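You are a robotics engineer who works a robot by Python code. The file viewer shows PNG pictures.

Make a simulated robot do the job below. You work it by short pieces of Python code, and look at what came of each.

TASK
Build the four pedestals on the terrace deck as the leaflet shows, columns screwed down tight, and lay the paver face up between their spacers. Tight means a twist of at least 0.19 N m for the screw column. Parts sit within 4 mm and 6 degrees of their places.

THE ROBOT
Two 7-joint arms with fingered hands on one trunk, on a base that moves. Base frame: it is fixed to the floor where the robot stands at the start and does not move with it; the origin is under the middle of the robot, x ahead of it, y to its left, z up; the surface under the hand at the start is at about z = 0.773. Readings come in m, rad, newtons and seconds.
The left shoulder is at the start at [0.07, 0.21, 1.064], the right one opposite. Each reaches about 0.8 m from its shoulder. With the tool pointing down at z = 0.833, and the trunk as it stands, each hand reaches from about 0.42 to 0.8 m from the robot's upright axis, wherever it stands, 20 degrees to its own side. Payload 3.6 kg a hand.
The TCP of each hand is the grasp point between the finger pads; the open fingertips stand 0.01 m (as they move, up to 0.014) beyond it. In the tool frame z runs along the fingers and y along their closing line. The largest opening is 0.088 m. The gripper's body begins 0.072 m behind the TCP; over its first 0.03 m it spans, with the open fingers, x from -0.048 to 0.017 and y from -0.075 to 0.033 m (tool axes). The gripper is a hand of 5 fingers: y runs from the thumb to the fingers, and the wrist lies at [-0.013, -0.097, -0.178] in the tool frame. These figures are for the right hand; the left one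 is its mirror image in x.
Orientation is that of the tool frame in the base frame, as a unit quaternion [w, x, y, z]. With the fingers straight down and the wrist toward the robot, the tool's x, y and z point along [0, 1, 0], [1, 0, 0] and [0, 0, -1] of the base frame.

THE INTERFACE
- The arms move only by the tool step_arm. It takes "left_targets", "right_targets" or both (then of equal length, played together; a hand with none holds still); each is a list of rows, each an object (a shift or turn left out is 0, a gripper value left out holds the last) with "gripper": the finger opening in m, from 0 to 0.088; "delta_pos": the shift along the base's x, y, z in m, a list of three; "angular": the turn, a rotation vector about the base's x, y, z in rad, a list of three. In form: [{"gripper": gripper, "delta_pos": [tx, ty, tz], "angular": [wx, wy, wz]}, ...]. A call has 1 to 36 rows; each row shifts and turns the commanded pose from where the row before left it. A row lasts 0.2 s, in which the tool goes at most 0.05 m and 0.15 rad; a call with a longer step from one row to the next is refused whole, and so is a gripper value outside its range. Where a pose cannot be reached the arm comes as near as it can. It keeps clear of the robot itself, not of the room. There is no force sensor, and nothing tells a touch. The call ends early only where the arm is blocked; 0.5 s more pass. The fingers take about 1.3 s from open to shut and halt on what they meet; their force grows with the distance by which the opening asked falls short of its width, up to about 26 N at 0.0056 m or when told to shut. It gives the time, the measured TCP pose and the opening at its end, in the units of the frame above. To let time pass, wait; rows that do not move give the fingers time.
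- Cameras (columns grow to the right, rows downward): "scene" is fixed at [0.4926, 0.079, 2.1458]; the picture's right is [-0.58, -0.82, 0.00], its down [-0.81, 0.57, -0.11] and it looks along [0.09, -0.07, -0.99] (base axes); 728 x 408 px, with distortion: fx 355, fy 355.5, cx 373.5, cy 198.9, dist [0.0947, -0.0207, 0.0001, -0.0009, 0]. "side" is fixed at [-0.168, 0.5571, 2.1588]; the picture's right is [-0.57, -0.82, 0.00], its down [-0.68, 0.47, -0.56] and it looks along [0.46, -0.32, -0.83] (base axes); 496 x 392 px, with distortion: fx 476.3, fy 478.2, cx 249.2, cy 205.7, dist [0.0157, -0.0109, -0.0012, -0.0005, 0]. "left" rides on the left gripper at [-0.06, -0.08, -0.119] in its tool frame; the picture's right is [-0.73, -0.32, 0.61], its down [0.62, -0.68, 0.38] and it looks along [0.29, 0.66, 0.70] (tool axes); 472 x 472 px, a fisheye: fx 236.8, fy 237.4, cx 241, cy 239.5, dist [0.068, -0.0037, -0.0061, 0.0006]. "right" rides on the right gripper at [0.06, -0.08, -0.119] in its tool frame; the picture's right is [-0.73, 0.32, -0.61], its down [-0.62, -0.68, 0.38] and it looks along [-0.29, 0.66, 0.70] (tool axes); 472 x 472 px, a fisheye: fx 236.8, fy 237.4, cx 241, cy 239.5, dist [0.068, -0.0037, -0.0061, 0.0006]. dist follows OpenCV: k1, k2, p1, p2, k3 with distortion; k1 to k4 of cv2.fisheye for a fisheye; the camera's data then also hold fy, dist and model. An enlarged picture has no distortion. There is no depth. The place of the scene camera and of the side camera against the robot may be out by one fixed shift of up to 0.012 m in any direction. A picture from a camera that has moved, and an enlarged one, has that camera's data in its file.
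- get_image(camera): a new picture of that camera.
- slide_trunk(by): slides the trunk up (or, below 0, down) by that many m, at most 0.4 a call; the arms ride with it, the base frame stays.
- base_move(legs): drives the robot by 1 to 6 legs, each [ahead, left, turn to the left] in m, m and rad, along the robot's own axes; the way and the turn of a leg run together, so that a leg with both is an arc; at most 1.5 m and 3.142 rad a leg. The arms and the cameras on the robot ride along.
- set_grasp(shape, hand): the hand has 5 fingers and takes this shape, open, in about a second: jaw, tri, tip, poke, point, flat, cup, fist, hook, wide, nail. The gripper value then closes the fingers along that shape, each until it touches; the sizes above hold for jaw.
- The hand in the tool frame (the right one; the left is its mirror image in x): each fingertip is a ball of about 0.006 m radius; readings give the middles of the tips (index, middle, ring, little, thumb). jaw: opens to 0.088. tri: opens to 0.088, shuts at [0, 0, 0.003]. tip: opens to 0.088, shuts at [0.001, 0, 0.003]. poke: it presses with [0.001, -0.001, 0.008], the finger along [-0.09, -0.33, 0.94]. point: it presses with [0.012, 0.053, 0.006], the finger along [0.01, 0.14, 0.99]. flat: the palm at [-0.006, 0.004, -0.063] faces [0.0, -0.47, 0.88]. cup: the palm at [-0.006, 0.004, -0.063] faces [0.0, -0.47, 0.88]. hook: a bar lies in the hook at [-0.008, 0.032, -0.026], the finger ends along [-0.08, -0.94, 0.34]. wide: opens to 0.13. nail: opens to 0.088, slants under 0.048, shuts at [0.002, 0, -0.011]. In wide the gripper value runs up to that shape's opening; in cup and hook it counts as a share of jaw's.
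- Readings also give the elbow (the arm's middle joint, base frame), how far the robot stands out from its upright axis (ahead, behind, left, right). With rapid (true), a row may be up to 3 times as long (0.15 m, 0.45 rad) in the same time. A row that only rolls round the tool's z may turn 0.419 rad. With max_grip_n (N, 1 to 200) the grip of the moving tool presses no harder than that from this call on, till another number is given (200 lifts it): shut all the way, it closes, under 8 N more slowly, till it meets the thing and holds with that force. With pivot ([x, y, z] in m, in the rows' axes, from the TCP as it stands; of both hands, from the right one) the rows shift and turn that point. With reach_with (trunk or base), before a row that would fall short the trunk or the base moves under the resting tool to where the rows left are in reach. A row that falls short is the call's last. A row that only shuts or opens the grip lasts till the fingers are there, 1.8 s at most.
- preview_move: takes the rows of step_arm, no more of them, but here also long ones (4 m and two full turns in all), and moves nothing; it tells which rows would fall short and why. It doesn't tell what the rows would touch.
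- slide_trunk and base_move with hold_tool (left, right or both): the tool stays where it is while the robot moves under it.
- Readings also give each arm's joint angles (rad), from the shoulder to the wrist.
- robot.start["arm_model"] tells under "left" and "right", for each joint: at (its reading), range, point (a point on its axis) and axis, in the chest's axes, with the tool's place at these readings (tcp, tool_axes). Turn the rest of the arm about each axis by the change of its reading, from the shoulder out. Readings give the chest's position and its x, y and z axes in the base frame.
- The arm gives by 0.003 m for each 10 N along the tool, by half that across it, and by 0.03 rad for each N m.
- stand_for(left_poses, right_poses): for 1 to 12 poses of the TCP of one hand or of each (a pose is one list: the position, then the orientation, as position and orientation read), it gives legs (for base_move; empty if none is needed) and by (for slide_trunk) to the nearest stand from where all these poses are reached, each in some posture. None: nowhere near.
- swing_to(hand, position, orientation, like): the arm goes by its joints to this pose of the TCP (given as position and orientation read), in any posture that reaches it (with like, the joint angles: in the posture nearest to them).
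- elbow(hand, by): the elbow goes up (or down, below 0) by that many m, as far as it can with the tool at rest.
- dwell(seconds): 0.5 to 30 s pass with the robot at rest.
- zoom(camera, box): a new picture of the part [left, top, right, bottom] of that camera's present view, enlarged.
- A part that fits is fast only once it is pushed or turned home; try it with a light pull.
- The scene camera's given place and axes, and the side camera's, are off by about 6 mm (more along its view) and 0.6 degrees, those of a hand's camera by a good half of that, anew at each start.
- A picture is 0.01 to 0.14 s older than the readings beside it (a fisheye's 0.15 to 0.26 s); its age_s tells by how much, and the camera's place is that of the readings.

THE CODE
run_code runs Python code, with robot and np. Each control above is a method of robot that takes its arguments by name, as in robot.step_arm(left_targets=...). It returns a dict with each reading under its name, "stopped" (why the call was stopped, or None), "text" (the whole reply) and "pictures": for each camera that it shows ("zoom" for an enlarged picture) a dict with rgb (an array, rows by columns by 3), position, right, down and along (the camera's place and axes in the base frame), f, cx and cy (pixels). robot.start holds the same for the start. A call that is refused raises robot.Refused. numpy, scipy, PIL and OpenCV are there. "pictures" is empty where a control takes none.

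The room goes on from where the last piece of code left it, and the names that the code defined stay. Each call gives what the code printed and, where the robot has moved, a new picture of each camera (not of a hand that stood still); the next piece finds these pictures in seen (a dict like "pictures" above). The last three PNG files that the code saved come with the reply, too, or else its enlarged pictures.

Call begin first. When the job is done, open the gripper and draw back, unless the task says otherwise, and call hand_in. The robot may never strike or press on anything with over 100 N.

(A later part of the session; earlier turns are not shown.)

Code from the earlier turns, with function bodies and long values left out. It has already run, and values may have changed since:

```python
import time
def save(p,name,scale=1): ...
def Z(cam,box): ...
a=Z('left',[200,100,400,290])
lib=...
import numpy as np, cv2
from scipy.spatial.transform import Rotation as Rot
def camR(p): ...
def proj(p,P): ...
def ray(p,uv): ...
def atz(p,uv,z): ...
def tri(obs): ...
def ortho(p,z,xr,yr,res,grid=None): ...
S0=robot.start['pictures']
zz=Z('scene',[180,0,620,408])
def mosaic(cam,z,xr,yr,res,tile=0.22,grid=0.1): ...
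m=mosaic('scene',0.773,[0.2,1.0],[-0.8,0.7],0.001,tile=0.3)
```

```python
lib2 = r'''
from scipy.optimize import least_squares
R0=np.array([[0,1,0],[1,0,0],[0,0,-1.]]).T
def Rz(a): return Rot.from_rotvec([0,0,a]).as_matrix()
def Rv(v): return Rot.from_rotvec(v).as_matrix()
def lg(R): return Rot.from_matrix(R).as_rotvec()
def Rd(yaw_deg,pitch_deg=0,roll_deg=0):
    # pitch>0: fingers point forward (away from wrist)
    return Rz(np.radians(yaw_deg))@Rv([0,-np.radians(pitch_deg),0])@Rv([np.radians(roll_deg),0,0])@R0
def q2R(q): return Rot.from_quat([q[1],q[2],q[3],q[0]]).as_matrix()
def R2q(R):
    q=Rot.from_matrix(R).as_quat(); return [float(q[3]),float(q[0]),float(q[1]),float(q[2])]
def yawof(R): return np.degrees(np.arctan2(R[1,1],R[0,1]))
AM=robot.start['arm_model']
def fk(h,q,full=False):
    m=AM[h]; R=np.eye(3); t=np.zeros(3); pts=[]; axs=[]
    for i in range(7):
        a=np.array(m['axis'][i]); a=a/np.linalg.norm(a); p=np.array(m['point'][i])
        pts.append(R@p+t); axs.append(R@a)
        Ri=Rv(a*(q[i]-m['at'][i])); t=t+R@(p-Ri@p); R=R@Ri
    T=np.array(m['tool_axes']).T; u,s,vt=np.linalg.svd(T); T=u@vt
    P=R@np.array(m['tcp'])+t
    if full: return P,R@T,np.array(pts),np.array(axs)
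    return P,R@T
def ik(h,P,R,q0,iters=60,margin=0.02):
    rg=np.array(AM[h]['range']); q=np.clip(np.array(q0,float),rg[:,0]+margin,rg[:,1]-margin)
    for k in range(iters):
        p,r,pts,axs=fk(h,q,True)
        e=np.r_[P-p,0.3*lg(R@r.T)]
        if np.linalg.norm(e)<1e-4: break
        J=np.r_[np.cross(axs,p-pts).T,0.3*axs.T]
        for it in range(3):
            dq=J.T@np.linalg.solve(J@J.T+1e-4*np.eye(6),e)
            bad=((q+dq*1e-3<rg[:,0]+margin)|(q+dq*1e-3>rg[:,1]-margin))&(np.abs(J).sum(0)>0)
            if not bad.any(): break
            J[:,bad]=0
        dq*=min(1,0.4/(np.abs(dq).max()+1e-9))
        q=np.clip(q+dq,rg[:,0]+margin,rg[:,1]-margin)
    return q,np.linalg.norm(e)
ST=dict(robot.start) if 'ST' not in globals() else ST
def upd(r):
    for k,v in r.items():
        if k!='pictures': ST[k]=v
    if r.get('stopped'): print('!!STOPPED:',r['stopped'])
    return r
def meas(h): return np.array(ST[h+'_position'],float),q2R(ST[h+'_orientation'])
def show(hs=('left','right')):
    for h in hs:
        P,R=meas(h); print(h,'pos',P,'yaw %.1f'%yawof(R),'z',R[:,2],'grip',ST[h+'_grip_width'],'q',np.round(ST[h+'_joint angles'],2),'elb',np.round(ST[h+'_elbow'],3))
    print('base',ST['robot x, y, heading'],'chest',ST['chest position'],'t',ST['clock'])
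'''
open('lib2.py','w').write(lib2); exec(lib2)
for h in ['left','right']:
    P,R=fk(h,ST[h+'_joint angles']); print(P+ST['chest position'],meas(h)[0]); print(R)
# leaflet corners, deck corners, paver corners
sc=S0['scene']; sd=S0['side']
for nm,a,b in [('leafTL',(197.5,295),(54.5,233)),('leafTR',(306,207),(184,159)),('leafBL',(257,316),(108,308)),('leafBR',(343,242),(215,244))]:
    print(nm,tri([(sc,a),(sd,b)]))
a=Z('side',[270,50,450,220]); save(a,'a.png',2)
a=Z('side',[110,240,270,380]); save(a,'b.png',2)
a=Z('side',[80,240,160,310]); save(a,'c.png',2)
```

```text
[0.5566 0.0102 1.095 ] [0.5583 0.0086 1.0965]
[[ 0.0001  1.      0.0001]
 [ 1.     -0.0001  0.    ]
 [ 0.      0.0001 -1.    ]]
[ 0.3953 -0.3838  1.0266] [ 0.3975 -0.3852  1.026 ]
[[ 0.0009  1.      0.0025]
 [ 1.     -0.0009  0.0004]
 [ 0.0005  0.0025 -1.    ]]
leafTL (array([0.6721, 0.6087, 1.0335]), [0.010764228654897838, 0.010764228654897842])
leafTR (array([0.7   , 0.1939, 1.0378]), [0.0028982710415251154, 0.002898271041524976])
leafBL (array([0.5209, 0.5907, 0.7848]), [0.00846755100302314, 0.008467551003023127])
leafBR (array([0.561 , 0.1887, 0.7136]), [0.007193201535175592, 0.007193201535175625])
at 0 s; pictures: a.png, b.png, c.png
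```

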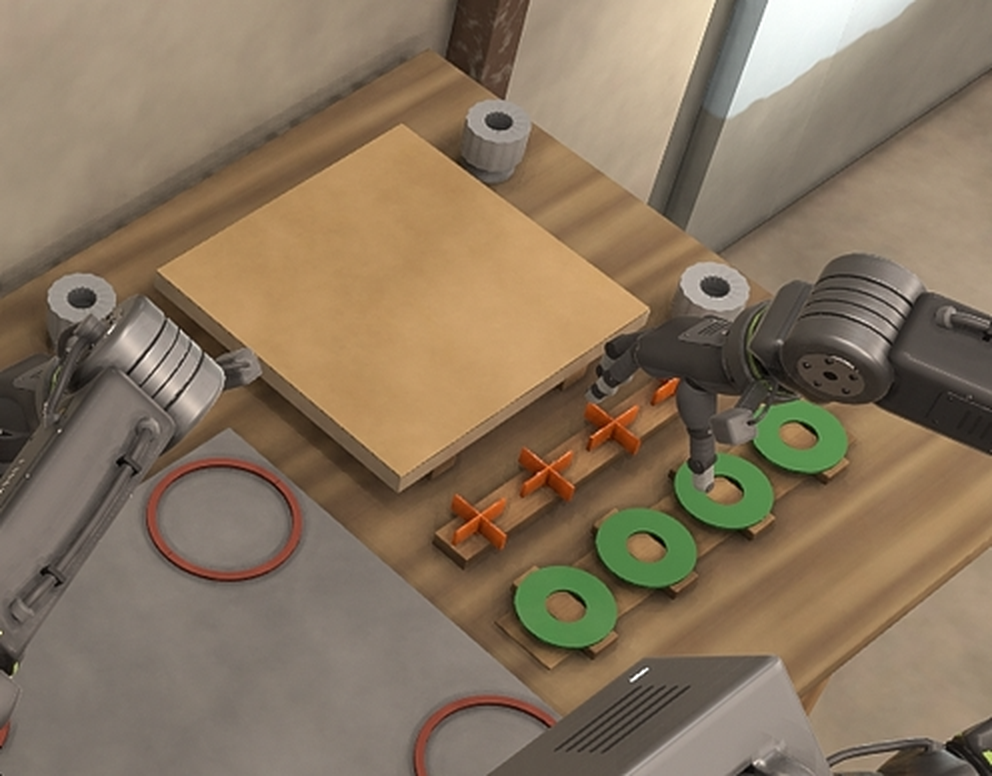

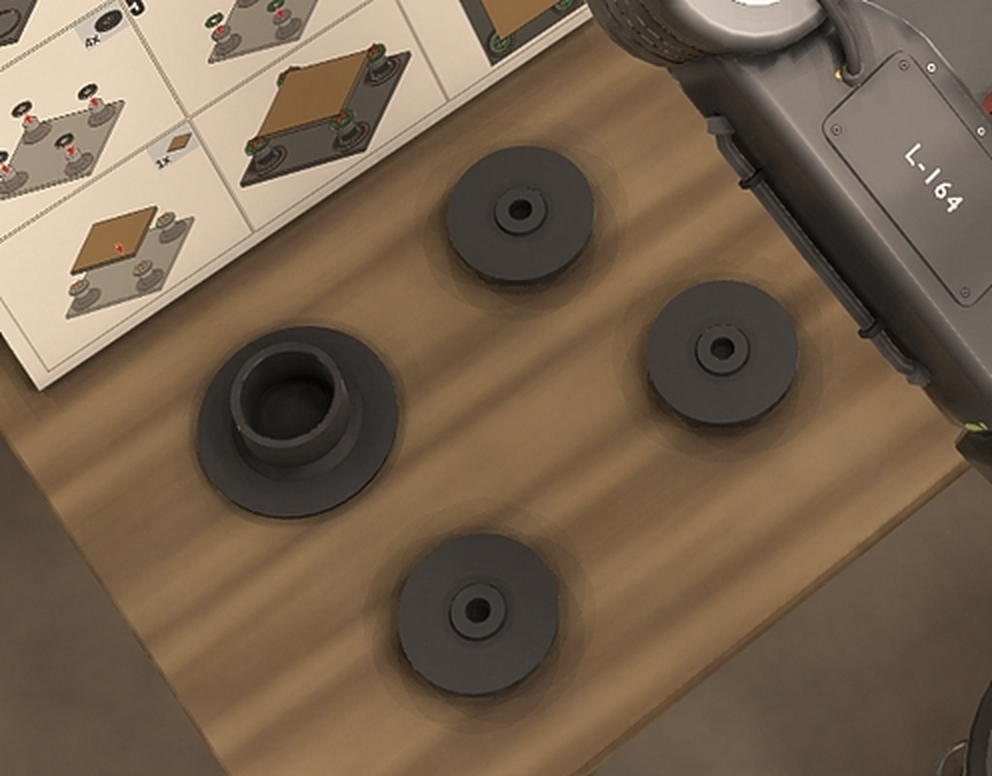

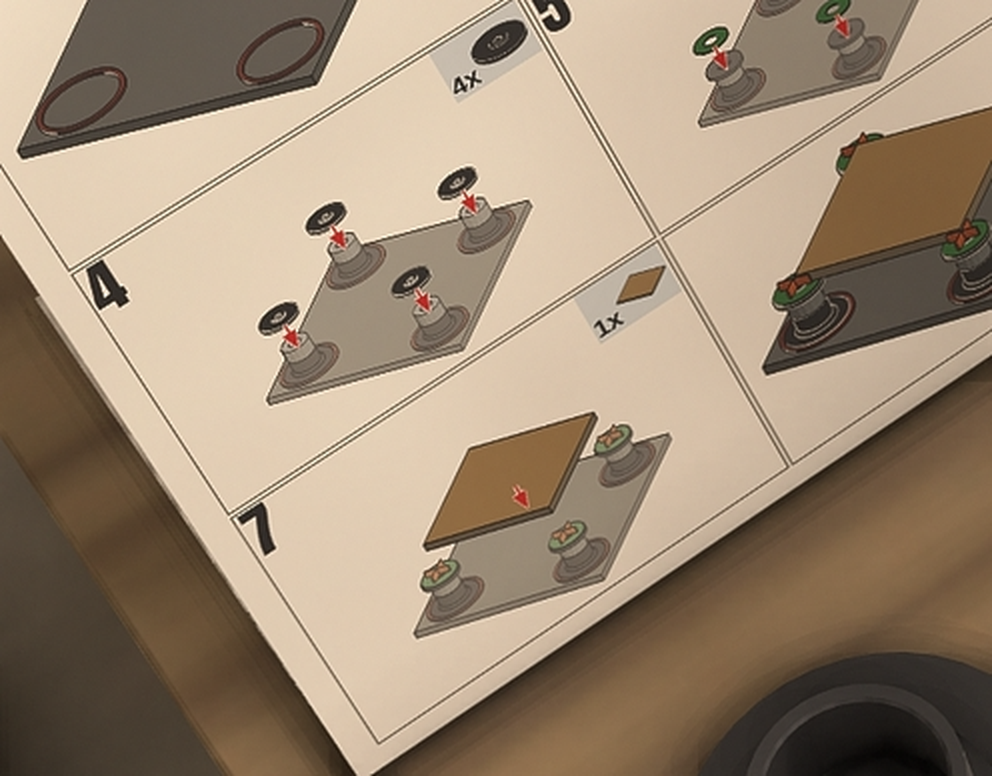

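```python
lib3 = r'''
import pickle
if 'CMD' not in globals():
    CMD={h:[fk(h,ST[h+'_joint angles'])[0]+np.array(ST['chest position']),Rd(0)] for h in ['left','right']}
    LOG=[]; PICS=[]
def rows_to(P0,Ra,P1,Rb,v=0.04,w=0.12,n=None):
    d=np.asarray(P1,float)-P0; a=lg(Rb@Ra.T)
    if n is None: n=max(1,int(np.ceil(max(np.linalg.norm(d)/v,np.linalg.norm(a)/w)-1e-9)))
    return [{'delta_pos':(d/n).tolist(),'angular':(a/n).tolist()} for i in range(n)]
def apply_rows(h,rows):
    P,R=CMD[h]
    for r in rows:
        P=P+np.array(r.get('delta_pos',[0,0,0])); R=Rv(r.get('angular',[0,0,0]))@R
    CMD[h]=[P,R]
class Stop(Exception): pass
def step(rl=None,rr=None,strict=True,**kw):
    n=max(len(rl or []),len(rr or []))
    for i in range(0,n,36):
        a={}
        if rl: a['left_targets']=rl[i:i+36]
        if rr: a['right_targets']=rr[i:i+36]
        r=upd(robot.step_arm(**a,**kw))
        for h in ['left','right']:
            if h+'_targets' in a:
                apply_rows(h,a[h+'_targets'])
                LOG.append((h,CMD[h][0].copy(),CMD[h][1].copy(),dict(ST)))
        if r.get('stopped'):
            print(r['text'])
            if strict: raise Stop(r['stopped'])
            break
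    return r
def mv(h,P=None,R=None,v=0.04,w=0.12,g=None,via=(),**kw):
    P0,Ra=CMD[h]; rows=[]
    for (p,r_) in list(via)+[(P,R)]:
        p=P0 if p is None else np.asarray(p,float); r_=Ra if r_ is None else r_
        rows+=rows_to(P0,Ra,p,r_,v,w); P0,Ra=p,r_
    if g is not None: rows[0]['gripper']=float(g)
    return step(**{'rl' if h=='left' else 'rr':rows},**kw)
def rel(h,d,**kw): return mv(h,CMD[h][0]+np.asarray(d,float),**kw)
def grip(h,g,n=1,**kw):
    return step(**{'rl' if h=='left' else 'rr':[{'gripper':float(g)}]+[{'delta_pos':[0,0,0]} for i in range(n-1)]},**kw)
def err(h):
    P,R=meas(h); return (P-CMD[h][0])*1000, np.degrees(lg(R@CMD[h][1].T))
def fkw(h,st=None):
    st=st or ST
    P,R=fk(h,st[h+'_joint angles']); C=np.array(st['chest axes']).T
    return C@P+np.array(st['chest position']),C@R
def rep(h):
    e=err(h); print(h,'cmd',CMD[h][0],'yaw %.1f'%yawof(CMD[h][1]),'err mm',e[0].round(1),'deg',e[1].round(2),'fk-cmd',((fkw(h)[0]-CMD[h][0])*1000).round(1),'grip',ST[h+'_grip_width'],'q',np.round(ST[h+'_joint angles'],2),'chestz',ST['chest position'][2])
def img(cam):
    r=robot.get_image(camera=cam); return r['pictures'][cam]
def prev(h,P,R=None,via=()):
    P0,Ra=CMD[h]; rows=[]
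    for (p,r_) in list(via)+[(P,R)]:
        p=P0 if p is None else np.asarray(p,float); r_=Ra if r_ is None else r_
        rows+=rows_to(P0,Ra,p,r_,n=1); P0,Ra=p,r_
    r=robot.preview_move(**{h+'_targets':rows}); print(r['text']); return r
'''
open('lib3.py','w').write(lib3); exec(lib3)
print(CMD)
r=mv('right',[0.45,-0.35,1.0]); print(r['text']); print(r['pictures'].keys()); rep('right')
r=robot.get_image(camera='right'); print(r.keys(), r['text'])
p=r['pictures']['right']; print({a:b for a,b in p.items() if a!='rgb'})
```

```text
{'left': [array([0.5566, 0.0102, 1.095 ]), array([[ 0.,  1.,  0.],
       [ 1.,  0.,  0.],
       [ 0.,  0., -1.]])], 'right': [array([ 0.3953, -0.3838,  1.0266]), array([[ 0.,  1.,  0.],
       [ 1.,  0.,  0.],
       [ 0.,  0., -1.]])]}
clock: 1.6
left_position: [0.5583, 0.0085, 1.0962]
left_orientation: [-0.002, 0.706, 0.708, 0.0]
left_grip_width: 0.0878
left_shape: jaw
left_fingertips: [[-0.0053, 0.0495, 0.0013], [0.0089, 0.0505, 0.0032], [0.0233, 0.0491, 0.0002], [0.0359, 0.049, -0.0161], [0.0009, -0.0494, 0.0012]]
left_joint angles: [2.161, 0.307, -1.712, 1.477, 1.534, -1.41, 1.176]
left_elbow: [0.3202, 0.2768, 1.2294]
right_position: [0.4514, -0.3512, 1.0001]
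right_orientation: [-0.002, 0.707, 0.707, 0.0]
right_grip_width: 0.0877
right_shape: jaw
right_fingertips: [[0.0053, 0.0491, 0.0022], [-0.0091, 0.0502, 0.0033], [-0.0225, 0.0499, -0.0008], [-0.0357, 0.0485, -0.016], [0.0002, -0.0503, 0.0011]]
right_joint angles: [0.068, 1.977, 0.089, 2.129, 1.607, -0.953, 0.686]
right_elbow: [0.0905, -0.4917, 1.19]
right joints allow a turn about the tool's z of: [1.396, -1.571]
trunk travel left (down, up): [-0.6, 0.34]
robot x, y, heading: [-0.0012, 0.0018, 0.004]
stands out: [0.623, 0.267, 0.341, 0.569]
chest position: [0.0006, 0.0004, 1.064]
chest axes: [[1.0, 0.0001, -0.0013], [-0.0001, 1.0, 0.0007], [0.0013, -0.0007, 1.0]]
dict_keys([])
right cmd [ 0.45 -0.35  1.  ] yaw 0.0 err mm [ 1.4 -1.2  0.1] deg [0.16 0.16 0.  ] fk-cmd [-0.3  1.2 -0.6] grip 0.0877 q [ 0.07  1.98  0.09  2.13  1.61 -0.95  0.69] chestz 1.064
dict_keys(['stopped', 'text', 'taken', 'pictures']) taken
{'position': array([ 0.3724, -0.2903,  1.1194]), 'right': array([ 0.3245, -0.7256,  0.6068]), 'down': array([-0.6825, -0.6238, -0.3809]), 'along': array([ 0.6549, -0.2905, -0.6976]), 'f': 236.8, 'cx': 241.0, 'cy': 239.5, 'fy': 237.4, 'dist': array([ 0.068 , -0.0037, -0.0061,  0.0006]), 'model': 'fisheye', 'age_s': 0.185}
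at 2 s; pictures: scene, right, side
```

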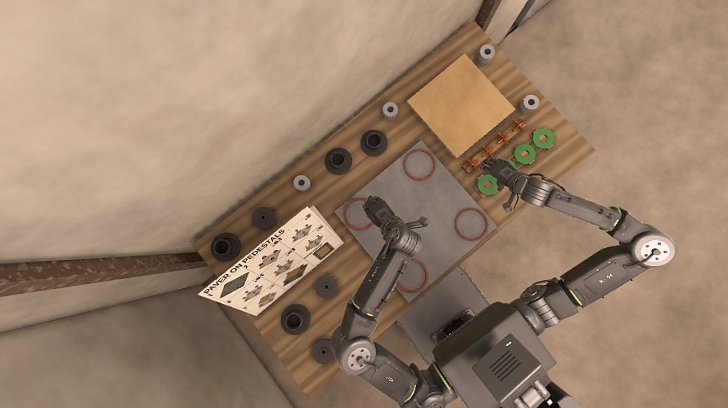

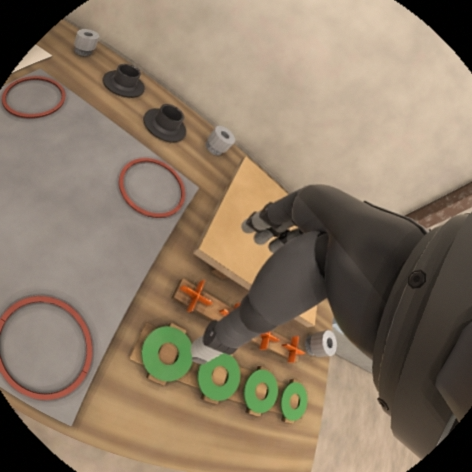

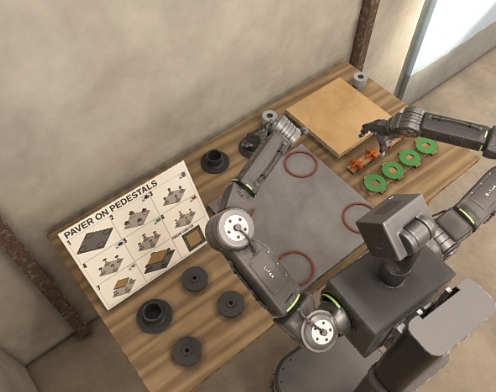

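```python
lib4 = r'''
from scipy.ndimage import map_coordinates, gaussian_filter, gaussian_filter1d
CAMINFO={k:{a:b for a,b in v.items() if a!='rgb'} for k,v in robot.start['pictures'].items()}
if 'COR' not in globals(): COR={k:np.zeros(6) for k in CAMINFO}
def cor(p,c=None):
    # corrected copy of raw picture p
    q=dict(p); raw=p.get('raw')
    if raw is None: raw=(np.asarray(p['position'],float),camR(p)); q['raw']=raw
    c=COR[p['cam']] if c is None else c
    R=Rv(c[3:])@raw[1]
    q['position']=raw[0]+raw[1].T@c[:3]; q['right'],q['down'],q['along']=R
    return q
def img(cam):
    p=dict(robot.get_image(camera=cam)['pictures'][cam]); p['cam']=cam; p['st']=dict(ST)
    p['cmd']={h:[CMD[h][0].copy(),CMD[h][1].copy()] for h in CMD}
    return cor(p)
def Z(cam,box):
    p=dict(robot.zoom(camera=cam,box=[int(round(b)) for b in box])['pictures']['zoom']); p['cam']=cam; p['st']=dict(ST)
    p['cmd']={h:[CMD[h][0].copy(),CMD[h][1].copy()] for h in CMD}
    return cor(p)
def zat(p,C,r,minw=20):
    C=np.asarray(C,float); a=np.linspace(0,2*np.pi,16,endpoint=False)
    d=C-p['position']; d/=np.linalg.norm(d); e1=np.cross(d,[0.3,0.5,0.1]); e1/=np.linalg.norm(e1); e2=np.cross(d,e1)
    uv=proj(p,C+r*(np.outer(np.cos(a),e1)+np.outer(np.sin(a),e2)))
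    H,W=p['rgb'].shape[:2]
    lo=np.maximum(uv.min(0),0); hi=np.minimum(uv.max(0),[W-1,H-1])
    if (hi-lo).min()<4: return None
    return Z(p['cam'],np.r_[lo,hi])
def basis(ax):
    ax=np.asarray(ax,float); ax=ax/np.linalg.norm(ax); e1=np.array([1.,0,0])-ax*ax[0]; e1/=np.linalg.norm(e1); return e1,np.cross(ax,e1),ax
def circ(C,r,th,ax=(0,0,1)):
    e1,e2,_=basis(ax); return np.asarray(C,float)+r*(np.outer(np.cos(th),e1)+np.outer(np.sin(th),e2))
TH=np.linspace(0,2*np.pi,120,endpoint=False)
def chan(p,ch):
    k='_'+ch
    if k not in p:
        im=np.asarray(p['rgb'],np.float32); R,G,B=im[...,0],im[...,1],im[...,2]; S=R+G+B+30
        p[k]={'gray':lambda:(R+G+B)/3,'log':lambda:60*np.log(S),'red':lambda:(R-G),'green':lambda:(G-R),'rb':lambda:300*(R-B)/S,'rg':lambda:300*(R-G)/S,'gr':lambda:300*(G-R)/S}[ch]()
        p[k]=gaussian_filter(p[k],0.8)
    return p[k]
def search(p,uv,n,ch,sign,win,thr):
    # along n from uv; sign=+1: value rises along n
    im=chan(p,ch); H,W=im.shape; s=np.arange(-win-2,win+2.01,0.5)
    X=uv[:,None,:]+n[:,None,:]*s[None,:,None]; t=np.c_[-n[:,1],n[:,0]]
    V=0
    for o in (-1.5,0,1.5):
        V=V+map_coordinates(im,[X[...,1]+o*t[:,1:2],X[...,0]+o*t[:,0:1]],order=1,mode='nearest')/3
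    G=gaussian_filter1d(V,1.6,axis=1,order=1)*2
    G=np.abs(G) if sign==0 else G*sign
    Gw=G[:,4:-4]*(1-0.3*(s[4:-4]/win)**2); i=Gw.argmax(1)+4; k=np.arange(len(uv))
    g0,g1,g2=G[k,i-1],G[k,i],G[k,i+1]; den=g0-2*g1+g2; off=np.where(den<-1e-6,0.5*(g0-g2)/np.where(den<-1e-6,den,-1),0)
    d=s[i]+0.5*np.clip(off,-1,1)
    m=uv+n*d[:,None]
    ok=(g1>thr)&(g1>=g0)&(g1>=g2)&(m[:,0]>3)&(m[:,0]<W-4)&(m[:,1]>3)&(m[:,1]<H-4)&(uv[:,0]>0)&(uv[:,0]<W)&(uv[:,1]>0)&(uv[:,1]<H)
    return m,ok,g1
def cedge(p,C,r,ch,sign,arc='all',win=0.003,thr=1.5,ax=(0,0,1),th=None,lim=0.25):
    # sign: +1 value rises outward. returns th, measured px, normals, metres per px
    th=TH if th is None else th
    P=circ(C,r,th,ax); rad=(P-np.asarray(C))/r; axn=basis(ax)[2]
    v=p['position']-P; v=v-np.outer(v@axn,axn); c=(v*rad).sum(1)/(np.linalg.norm(v,axis=1)+1e-9)
    sel={'all':c>-2,'near':c>lim,'far':c<-lim}[arc]; th=th[sel]; P=P[sel]
    if len(th)==0: return th,np.zeros((0,2)),np.zeros((0,2)),1
    uv=proj(p,P); t=proj(p,circ(C,r,th+1e-3,ax))-uv; t/=np.linalg.norm(t,axis=1,keepdims=True); n=np.c_[t[:,1],-t[:,0]]
    o=proj(p,circ(C,r*1.01,th,ax))-uv; n*=np.sign((o*n).sum(1))[:,None]
    mpp=mperpx(p,C)
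    m,ok,g=search(p,uv,n,ch,sign,max(2,win/mpp),thr)
    return th[ok],m[ok],n[ok],mpp
def mperpx(p,C):
    uv=proj(p,C)[0]; D=ray(p,[uv,uv+[1,0],uv+[0,1]]); L=np.linalg.norm(np.asarray(C)-p['position'])
    return L*np.sqrt(np.linalg.norm(np.cross(D[1]-D[0],D[2]-D[0])))
def draw(p,curves=(),pts=(),scale=2):
    im=cv2.resize(np.asarray(p['rgb']).astype(np.uint8),None,fx=scale,fy=scale,interpolation=cv2.INTER_CUBIC)
    cols=[(0,255,255),(255,255,0),(255,0,255),(0,255,0),(255,80,80),(80,120,255)]
    for i,c in enumerate(curves):
        uv=(proj(p,c)+0.5)*scale-0.5
        for u in uv:
            if np.all(np.abs(u)<1e4): cv2.circle(im,(int(round(u[0]*8)),int(round(u[1]*8))),6,cols[i%6],-1,cv2.LINE_AA,3)
    for m in pts:
        for u in (np.atleast_2d(m)+0.5)*scale-0.5: cv2.circle(im,(int(round(u[0]*8)),int(round(u[1]*8))),8,(255,0,0),-1,cv2.LINE_AA,3)
    return im
def tile(ims,cols=2,size=700):
    out=[]
    for im in ims:
        im=np.asarray(im['rgb'] if isinstance(im,dict) else im).astype(np.uint8); s=size/max(im.shape[:2])
        im=cv2.resize(im,None,fx=s,fy=s,interpolation=cv2.INTER_AREA if s<1 else cv2.INTER_CUBIC)[:size,:size]
        o=np.zeros((size,size,3),np.uint8); o[:im.shape[0],:im.shape[1]]=im; out.append(o)
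    while len(out)%cols: out.append(np.zeros((size,size,3),np.uint8))
    return np.vstack([np.hstack(out[i:i+cols]) for i in range(0,len(out),cols)])
def gam(im,g=0.6):
    im=np.asarray(im['rgb'] if isinstance(im,dict) else im); return (255*(im/255.)**g).astype(np.uint8)
'''
open('lib4.py','w').write(lib4); exec(lib4)
mv('left',[0.42,0.22,1.10]); rep('left')
t=time.time()
p=img('right')
a=zat(p,[0.327,-0.262,0.776],0.075); b=zat(p,[0.41,-0.407,0.785],0.055); c=zat(p,[0.51,-0.405,0.79],0.05)
p=img('left')
d=zat(p,[0.45,0.32,0.78],0.06)
print(time.time()-t,[(x['f'],x['rgb'].shape,x['cx'],x['cy']) for x in (a,b,c,d)])
save(tile([a,b,c,d]),'a.png')
```

```text
left cmd [0.42 0.22 1.1 ] yaw 0.0 err mm [1.3 1.7 0.1] deg [0.16 0.16 0.  ] fk-cmd [ 1.6  2.  -0.1] grip 0.0878 q [ 2.69  1.06 -2.07  2.16  1.72 -1.39  1.03] chestz 1.0652
7.26997709274292 [(255.2, (472, 472, 3), 547.1, -75.5), (963.6, (472, 472, 3), 612.8, -375.9), (1529.2, (472, 472, 3), 557.8, -230.3), (1416.9, (472, 472, 3), -171.3, -433.1)]
at 4 s; pictures: scene, left, side, a.png
```

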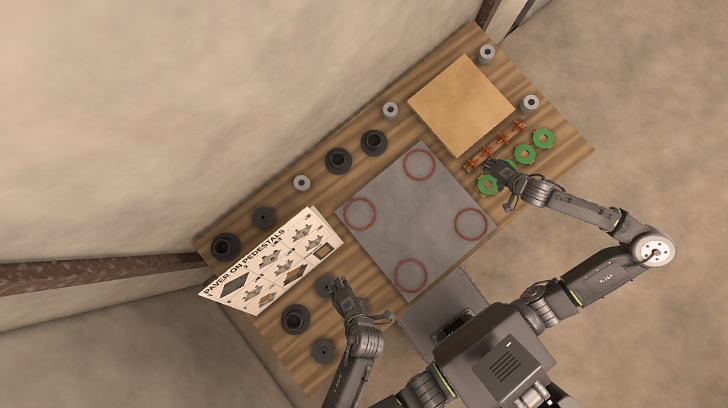

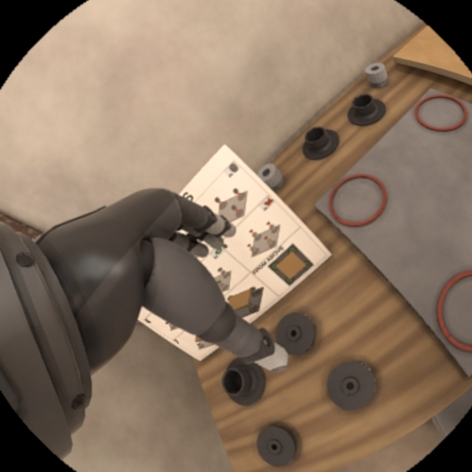

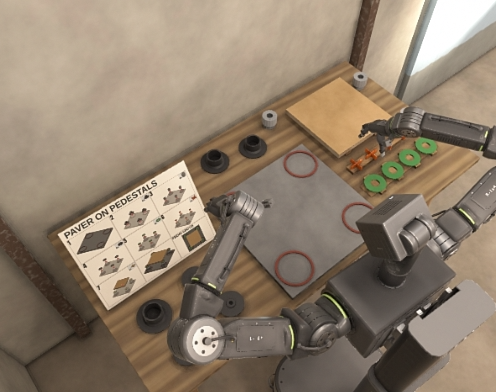

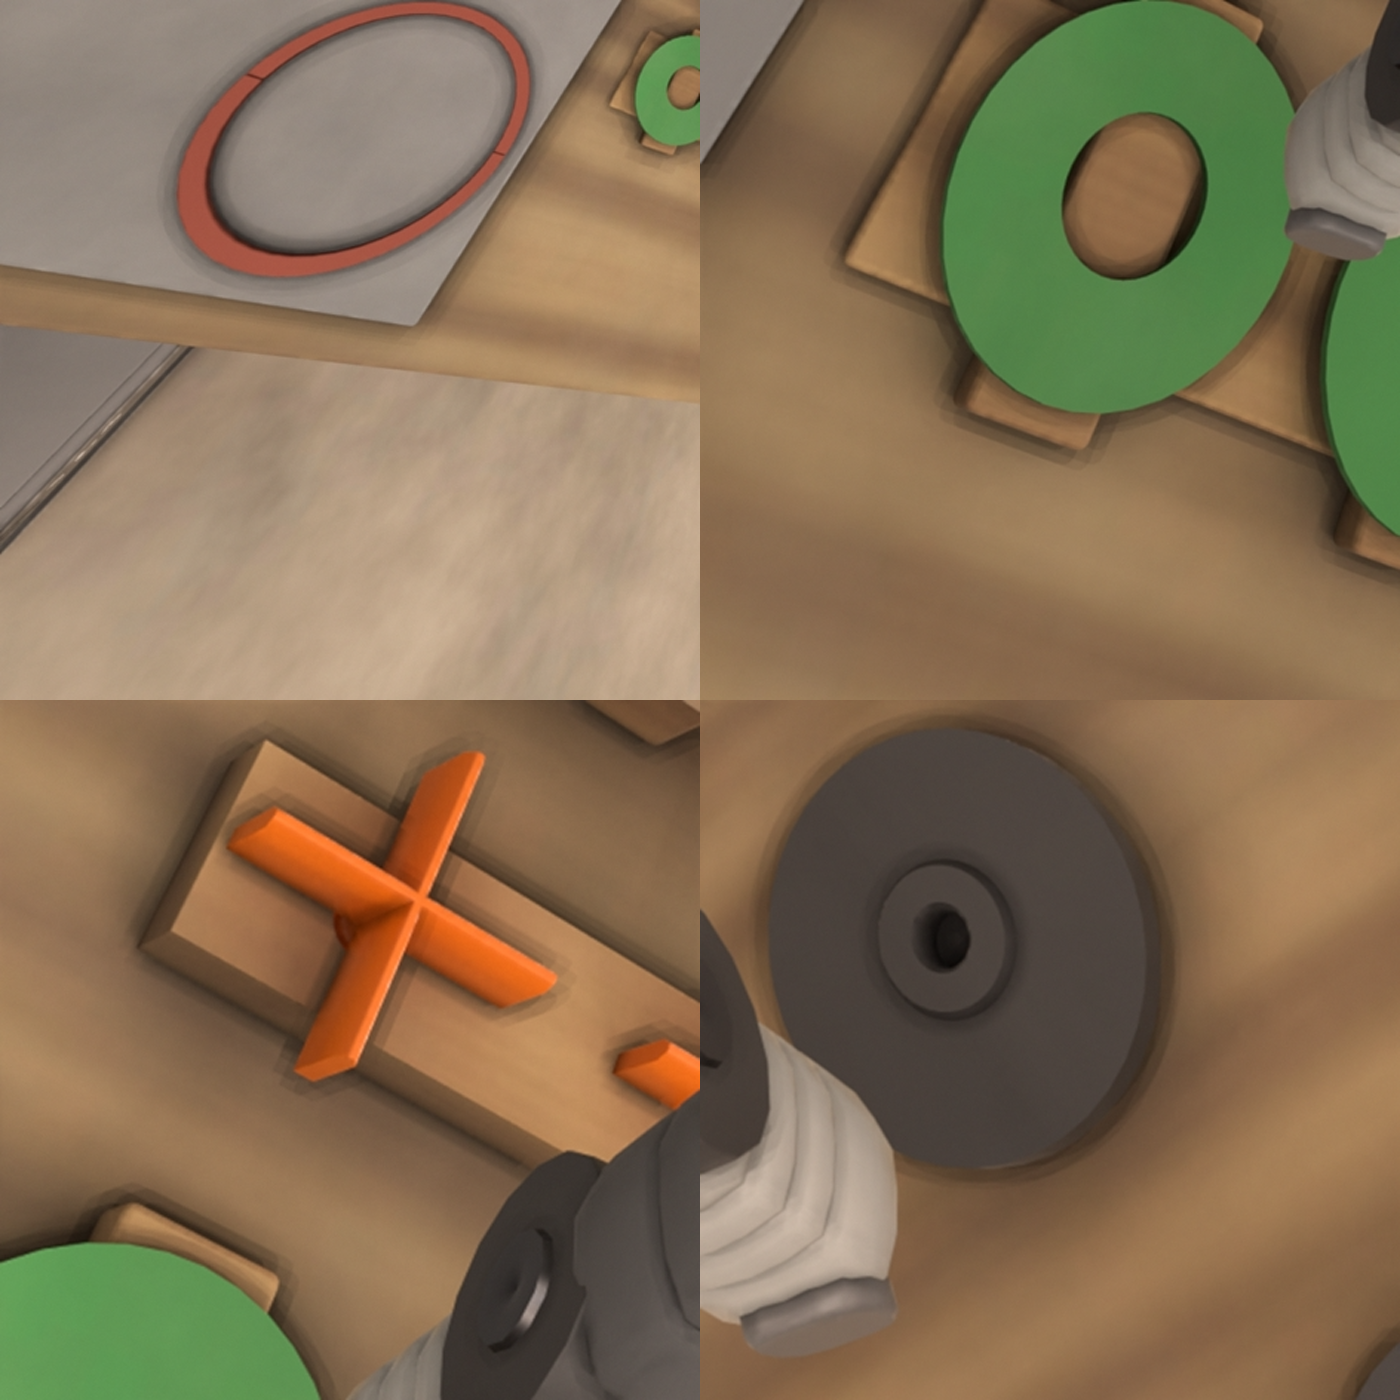

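```python
RP=[([0.45,-0.35,0.95],Rd(0)),([0.50,-0.30,0.95],Rd(45)),([0.50,-0.20,0.97],Rd(75)),([0.55,-0.15,0.95],Rd(20,20)),([0.55,-0.25,0.95],Rd(-40)),([0.50,-0.40,0.97],Rd(-65)),([0.45,-0.40,0.95],Rd(0,30)),([0.45,-0.25,0.95],Rd(0,10,25)),([0.50,-0.30,0.95],Rd(0,10,-25))]
r=prev('right',*RP[-1],via=RP[:-1])
```

```text
every row is in reach
right fingertips at the last pose, as now bent (base frame): [[0.549, -0.297, 0.954], [0.549, -0.311, 0.959], [0.548, -0.322, 0.968], [0.543, -0.327, 0.987], [0.451, -0.301, 0.94]]
at 4 s; pictures: scene, side
```

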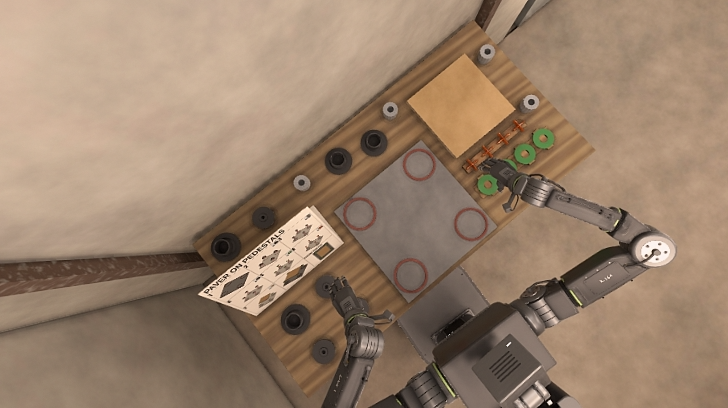

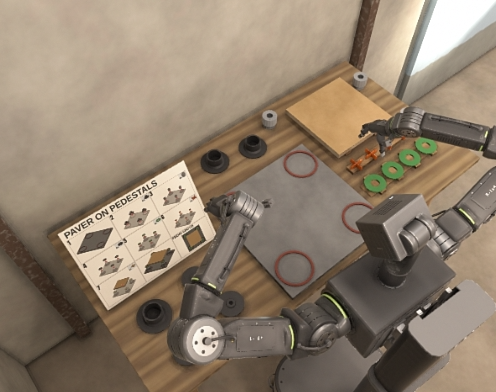

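```python
RING={'FL':np.array([0.605,0.064,0.775]),'FR':np.array([0.628,-0.238,0.775]),'NL':np.array([0.304,0.041,0.775]),'NR':np.array([0.327,-0.262,0.775])}
SHIM=[np.array([0.41,-0.407,0.78]),np.array([0.418,-0.50,0.78]),np.array([0.425,-0.594,0.78]),np.array([0.432,-0.688,0.78])]
VIEWS=[]
def survey(cam,targets):
    p=img(cam); zs=[]
    for C,r in targets:
        d=C-p['position']; ang=np.degrees(np.arccos(d@p['along']/np.linalg.norm(d)))
        if ang<42 or cam in('scene','side'):
            q=zat(p,C,r)
            if q: zs.append(q)
    VIEWS.append((p,zs)); return p
TG=[(c,0.075) for c in RING.values()]+[(SHIM[0],0.055),(SHIM[3],0.055)]
survey('scene',TG); survey('side',TG); survey('left',TG)
ims=[]
for P,R in RP:
    mv('right',P,R); upd(robot.dwell(seconds=0.5)); rep('right'); ims.append(survey('right',TG))
save(tile(ims,3,472),'a.png')
```

```text
right cmd [ 0.45 -0.35  0.95] yaw 0.0 err mm [-0.7 -2.1  0.5] deg [0.16 0.16 0.  ] fk-cmd [ 0.3 -1.1  1.4] grip 0.0877 q [ 0.03  1.92 -0.    2.18  1.44 -0.89  0.77] chestz 1.0652
right cmd [ 0.5  -0.3   0.95] yaw 45.0 err mm [ 0.4 -1.  -1.8] deg [ 0.3   0.12 -0.03] fk-cmd [ 0.9 -0.5 -1.3] grip 0.0877 q [-0.6   2.    0.55  1.83  2.17 -0.79 -0.45] chestz 1.0652
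right cmd [ 0.5  -0.2   0.97] yaw 75.0 err mm [ 0.9 -1.9  0.1] deg [0.47 0.05 0.07] fk-cmd [ 0.6 -0.3  0.6] grip 0.0877 q [-0.85  2.21  0.85  1.72  2.46 -0.95 -0.9 ] chestz 1.0652
right cmd [ 0.55 -0.15  0.95] yaw 20.0 err mm [ 0.  -1.1  0. ] deg [-0.09  0.13  0.09] fk-cmd [-1.1  0.2  0.2] grip 0.0877 q [-0.9   2.24  0.84  2.13  0.76 -0.65  1.39] chestz 1.0632
right cmd [ 0.55 -0.25  0.95] yaw -40.0 err mm [ 1.  -1.2 -1.2] deg [-0.06 -0.15  0.05] fk-cmd [-0.6 -0.6 -0.6] grip 0.0877 q [-0.82  2.45  0.78  1.87  1.37 -1.27  1.79] chestz 1.065
right cmd [ 0.5  -0.4   0.97] yaw -65.0 err mm [0.4 0.1 2.2] deg [-0.02  0.11 -0.04] fk-cmd [0.1 0.8 3.1] grip 0.0877 q [-0.46  2.35  0.32  1.87  1.51 -1.28  1.86] chestz 1.0645
right cmd [ 0.45 -0.4   0.95] yaw -0.0 err mm [0.6 0.3 0.1] deg [-0.  0.  0.] fk-cmd [0.2 1.5 0.2] grip 0.0877 q [ 0.61  2.02 -0.88  2.33  0.2  -0.39  1.67] chestz 1.0635
right cmd [ 0.45 -0.25  0.95] yaw -0.0 err mm [-0.7 -2.9  1. ] deg [-0.23 -0.12 -0.1 ] fk-cmd [-0.1 -1.7  0.4] grip 0.0877 q [-0.06  2.2  -0.18  2.34  0.86 -0.17  1.71] chestz 1.064
right cmd [ 0.5  -0.3   0.95] yaw -0.0 err mm [ 1.1 -0.6  0.2] deg [-0.09  0.18 -0.07] fk-cmd [ 0.6 -0.3  0. ] grip 0.0877 q [-0.45  2.48  0.29  2.26  0.92 -0.96  1.5 ] chestz 1.064
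at 27 s; pictures: scene, right, side, a.png
```

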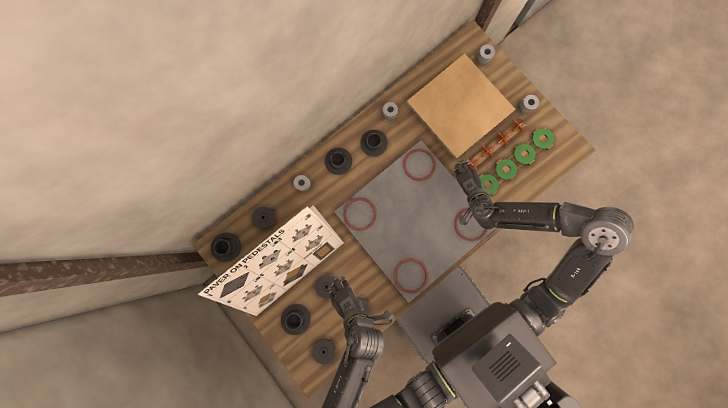

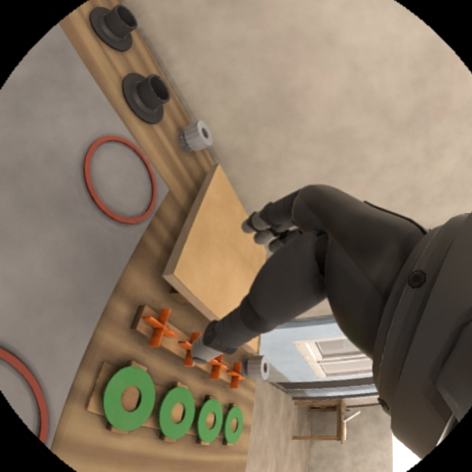

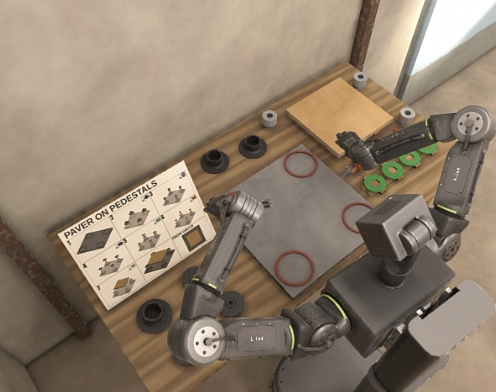

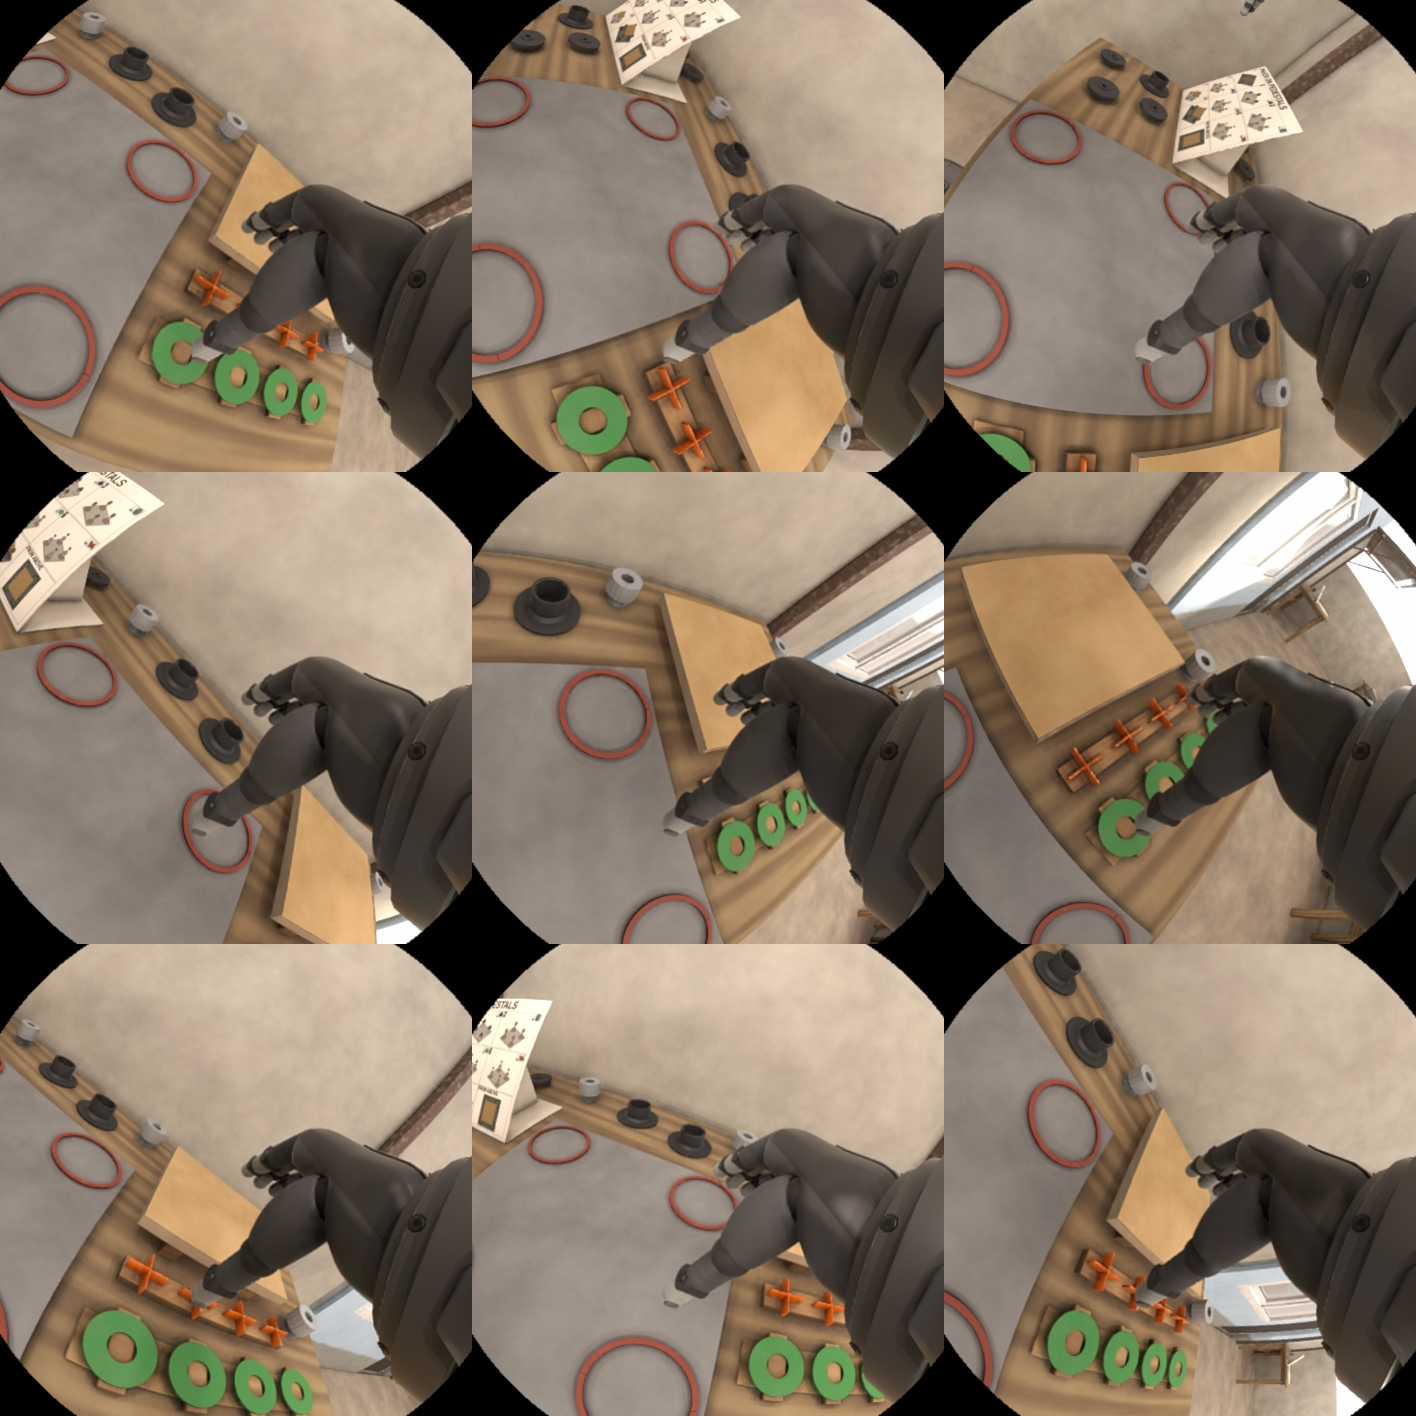

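```python
mv('right',[0.40,-0.48,1.02],Rd(0)); survey('right',TG)
LP=[([0.42,0.08,1.0],Rd(0)),([0.47,0.02,0.95],Rd(-45)),([0.48,-0.02,0.97],Rd(-75)),([0.52,-0.1,0.97],Rd(-50,20)),([0.52,0.0,0.97],Rd(-10,15)),([0.45,0.05,1.0],Rd(25,10)),([0.45,0.05,0.97],Rd(-20,10,-25)),([0.45,0.05,0.97],Rd(-20,15,20))]
r=prev('left',*LP[-1],via=LP[:-1])
if 'every row' in r['text']:
    ims=[]
    for P,R in LP:
        mv('left',P,R); upd(robot.dwell(seconds=0.5)); rep('left'); ims.append(survey('left',TG))
    save(tile(ims,3,472),'a.png')
```

```text
every row is in reach
left fingertips at the last pose, as now bent (base frame): [[0.495, 0.029, 0.98], [0.5, 0.042, 0.984], [0.502, 0.054, 0.991], [0.498, 0.063, 1.009], [0.406, 0.066, 0.957]]
left cmd [0.42 0.08 1.  ] yaw 0.0 err mm [ 2.3 -0.2  0.1] deg [0.16 0.16 0.  ] fk-cmd [ 1.6  0.4 -0. ] grip 0.0878 q [ 2.48  0.59 -2.08  2.28  1.51 -1.16  1.65] chestz 1.0632
left cmd [0.47 0.02 0.95] yaw -45.0 err mm [ 1.  -0.4  0.7] deg [-0.06 -0.15  0.03] fk-cmd [0.3 0.4 0.1] grip 0.0878 q [ 2.18  0.58 -2.06  2.04  1.54 -0.71  0.74] chestz 1.0635
left cmd [ 0.48 -0.02  0.97] yaw -75.0 err mm [ 1.2 -0.7  0.2] deg [0.2  0.26 0.06] fk-cmd [0.3 0.  0.3] grip 0.0878 q [ 1.97  0.51 -1.81  1.75  2.01 -0.84 -0.17] chestz 1.0631
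left cmd [ 0.52 -0.1   0.97] yaw -50.0 err mm [ 2.5 -2.3 -0.4] deg [-0.14  0.1  -0.1 ] fk-cmd [ 2.5 -0.4 -0.1] grip 0.0878 q [ 2.01  0.36 -1.96  1.83  1.02 -0.5   1.12] chestz 1.0645
left cmd [ 0.52 -0.    0.97] yaw -10.0 err mm [ 2.8 -1.6  0.4] deg [ 0.12 -0.18  0.28] fk-cmd [ 2.4 -0.8  1.1] grip 0.0878 q [ 2.09  0.42 -1.95  2.03  0.97 -1.16  1.67] chestz 1.0645
left cmd [0.45 0.05 1.  ] yaw 25.0 err mm [ 0.5 -1.4  1.5] deg [ 0.04 -0.05  0.01] fk-cmd [ 0.5 -0.6  1.4] grip 0.0878 q [ 2.53  0.22 -2.14  2.12  1.55 -1.33  2.16] chestz 1.064
left cmd [0.45 0.05 0.97] yaw -20.0 err mm [0.6 0.  1.3] deg [ 0.1  -0.05  0.04] fk-cmd [ 0.2 -0.6  1.4] grip 0.0878 q [ 2.26  0.87 -2.18  2.29  1.1  -0.52  1.53] chestz 1.0642
left cmd [0.45 0.05 0.97] yaw -20.0 err mm [ 0.9 -0.5  1.1] deg [-0.01 -0.05 -0.08] fk-cmd [ 1.4 -0.9  1.8] grip 0.0878 q [ 2.42  0.35 -2.16  2.34  1.02 -1.21  1.71] chestz 1.0641
at 47 s; pictures: scene, right, left, side, a.png
```

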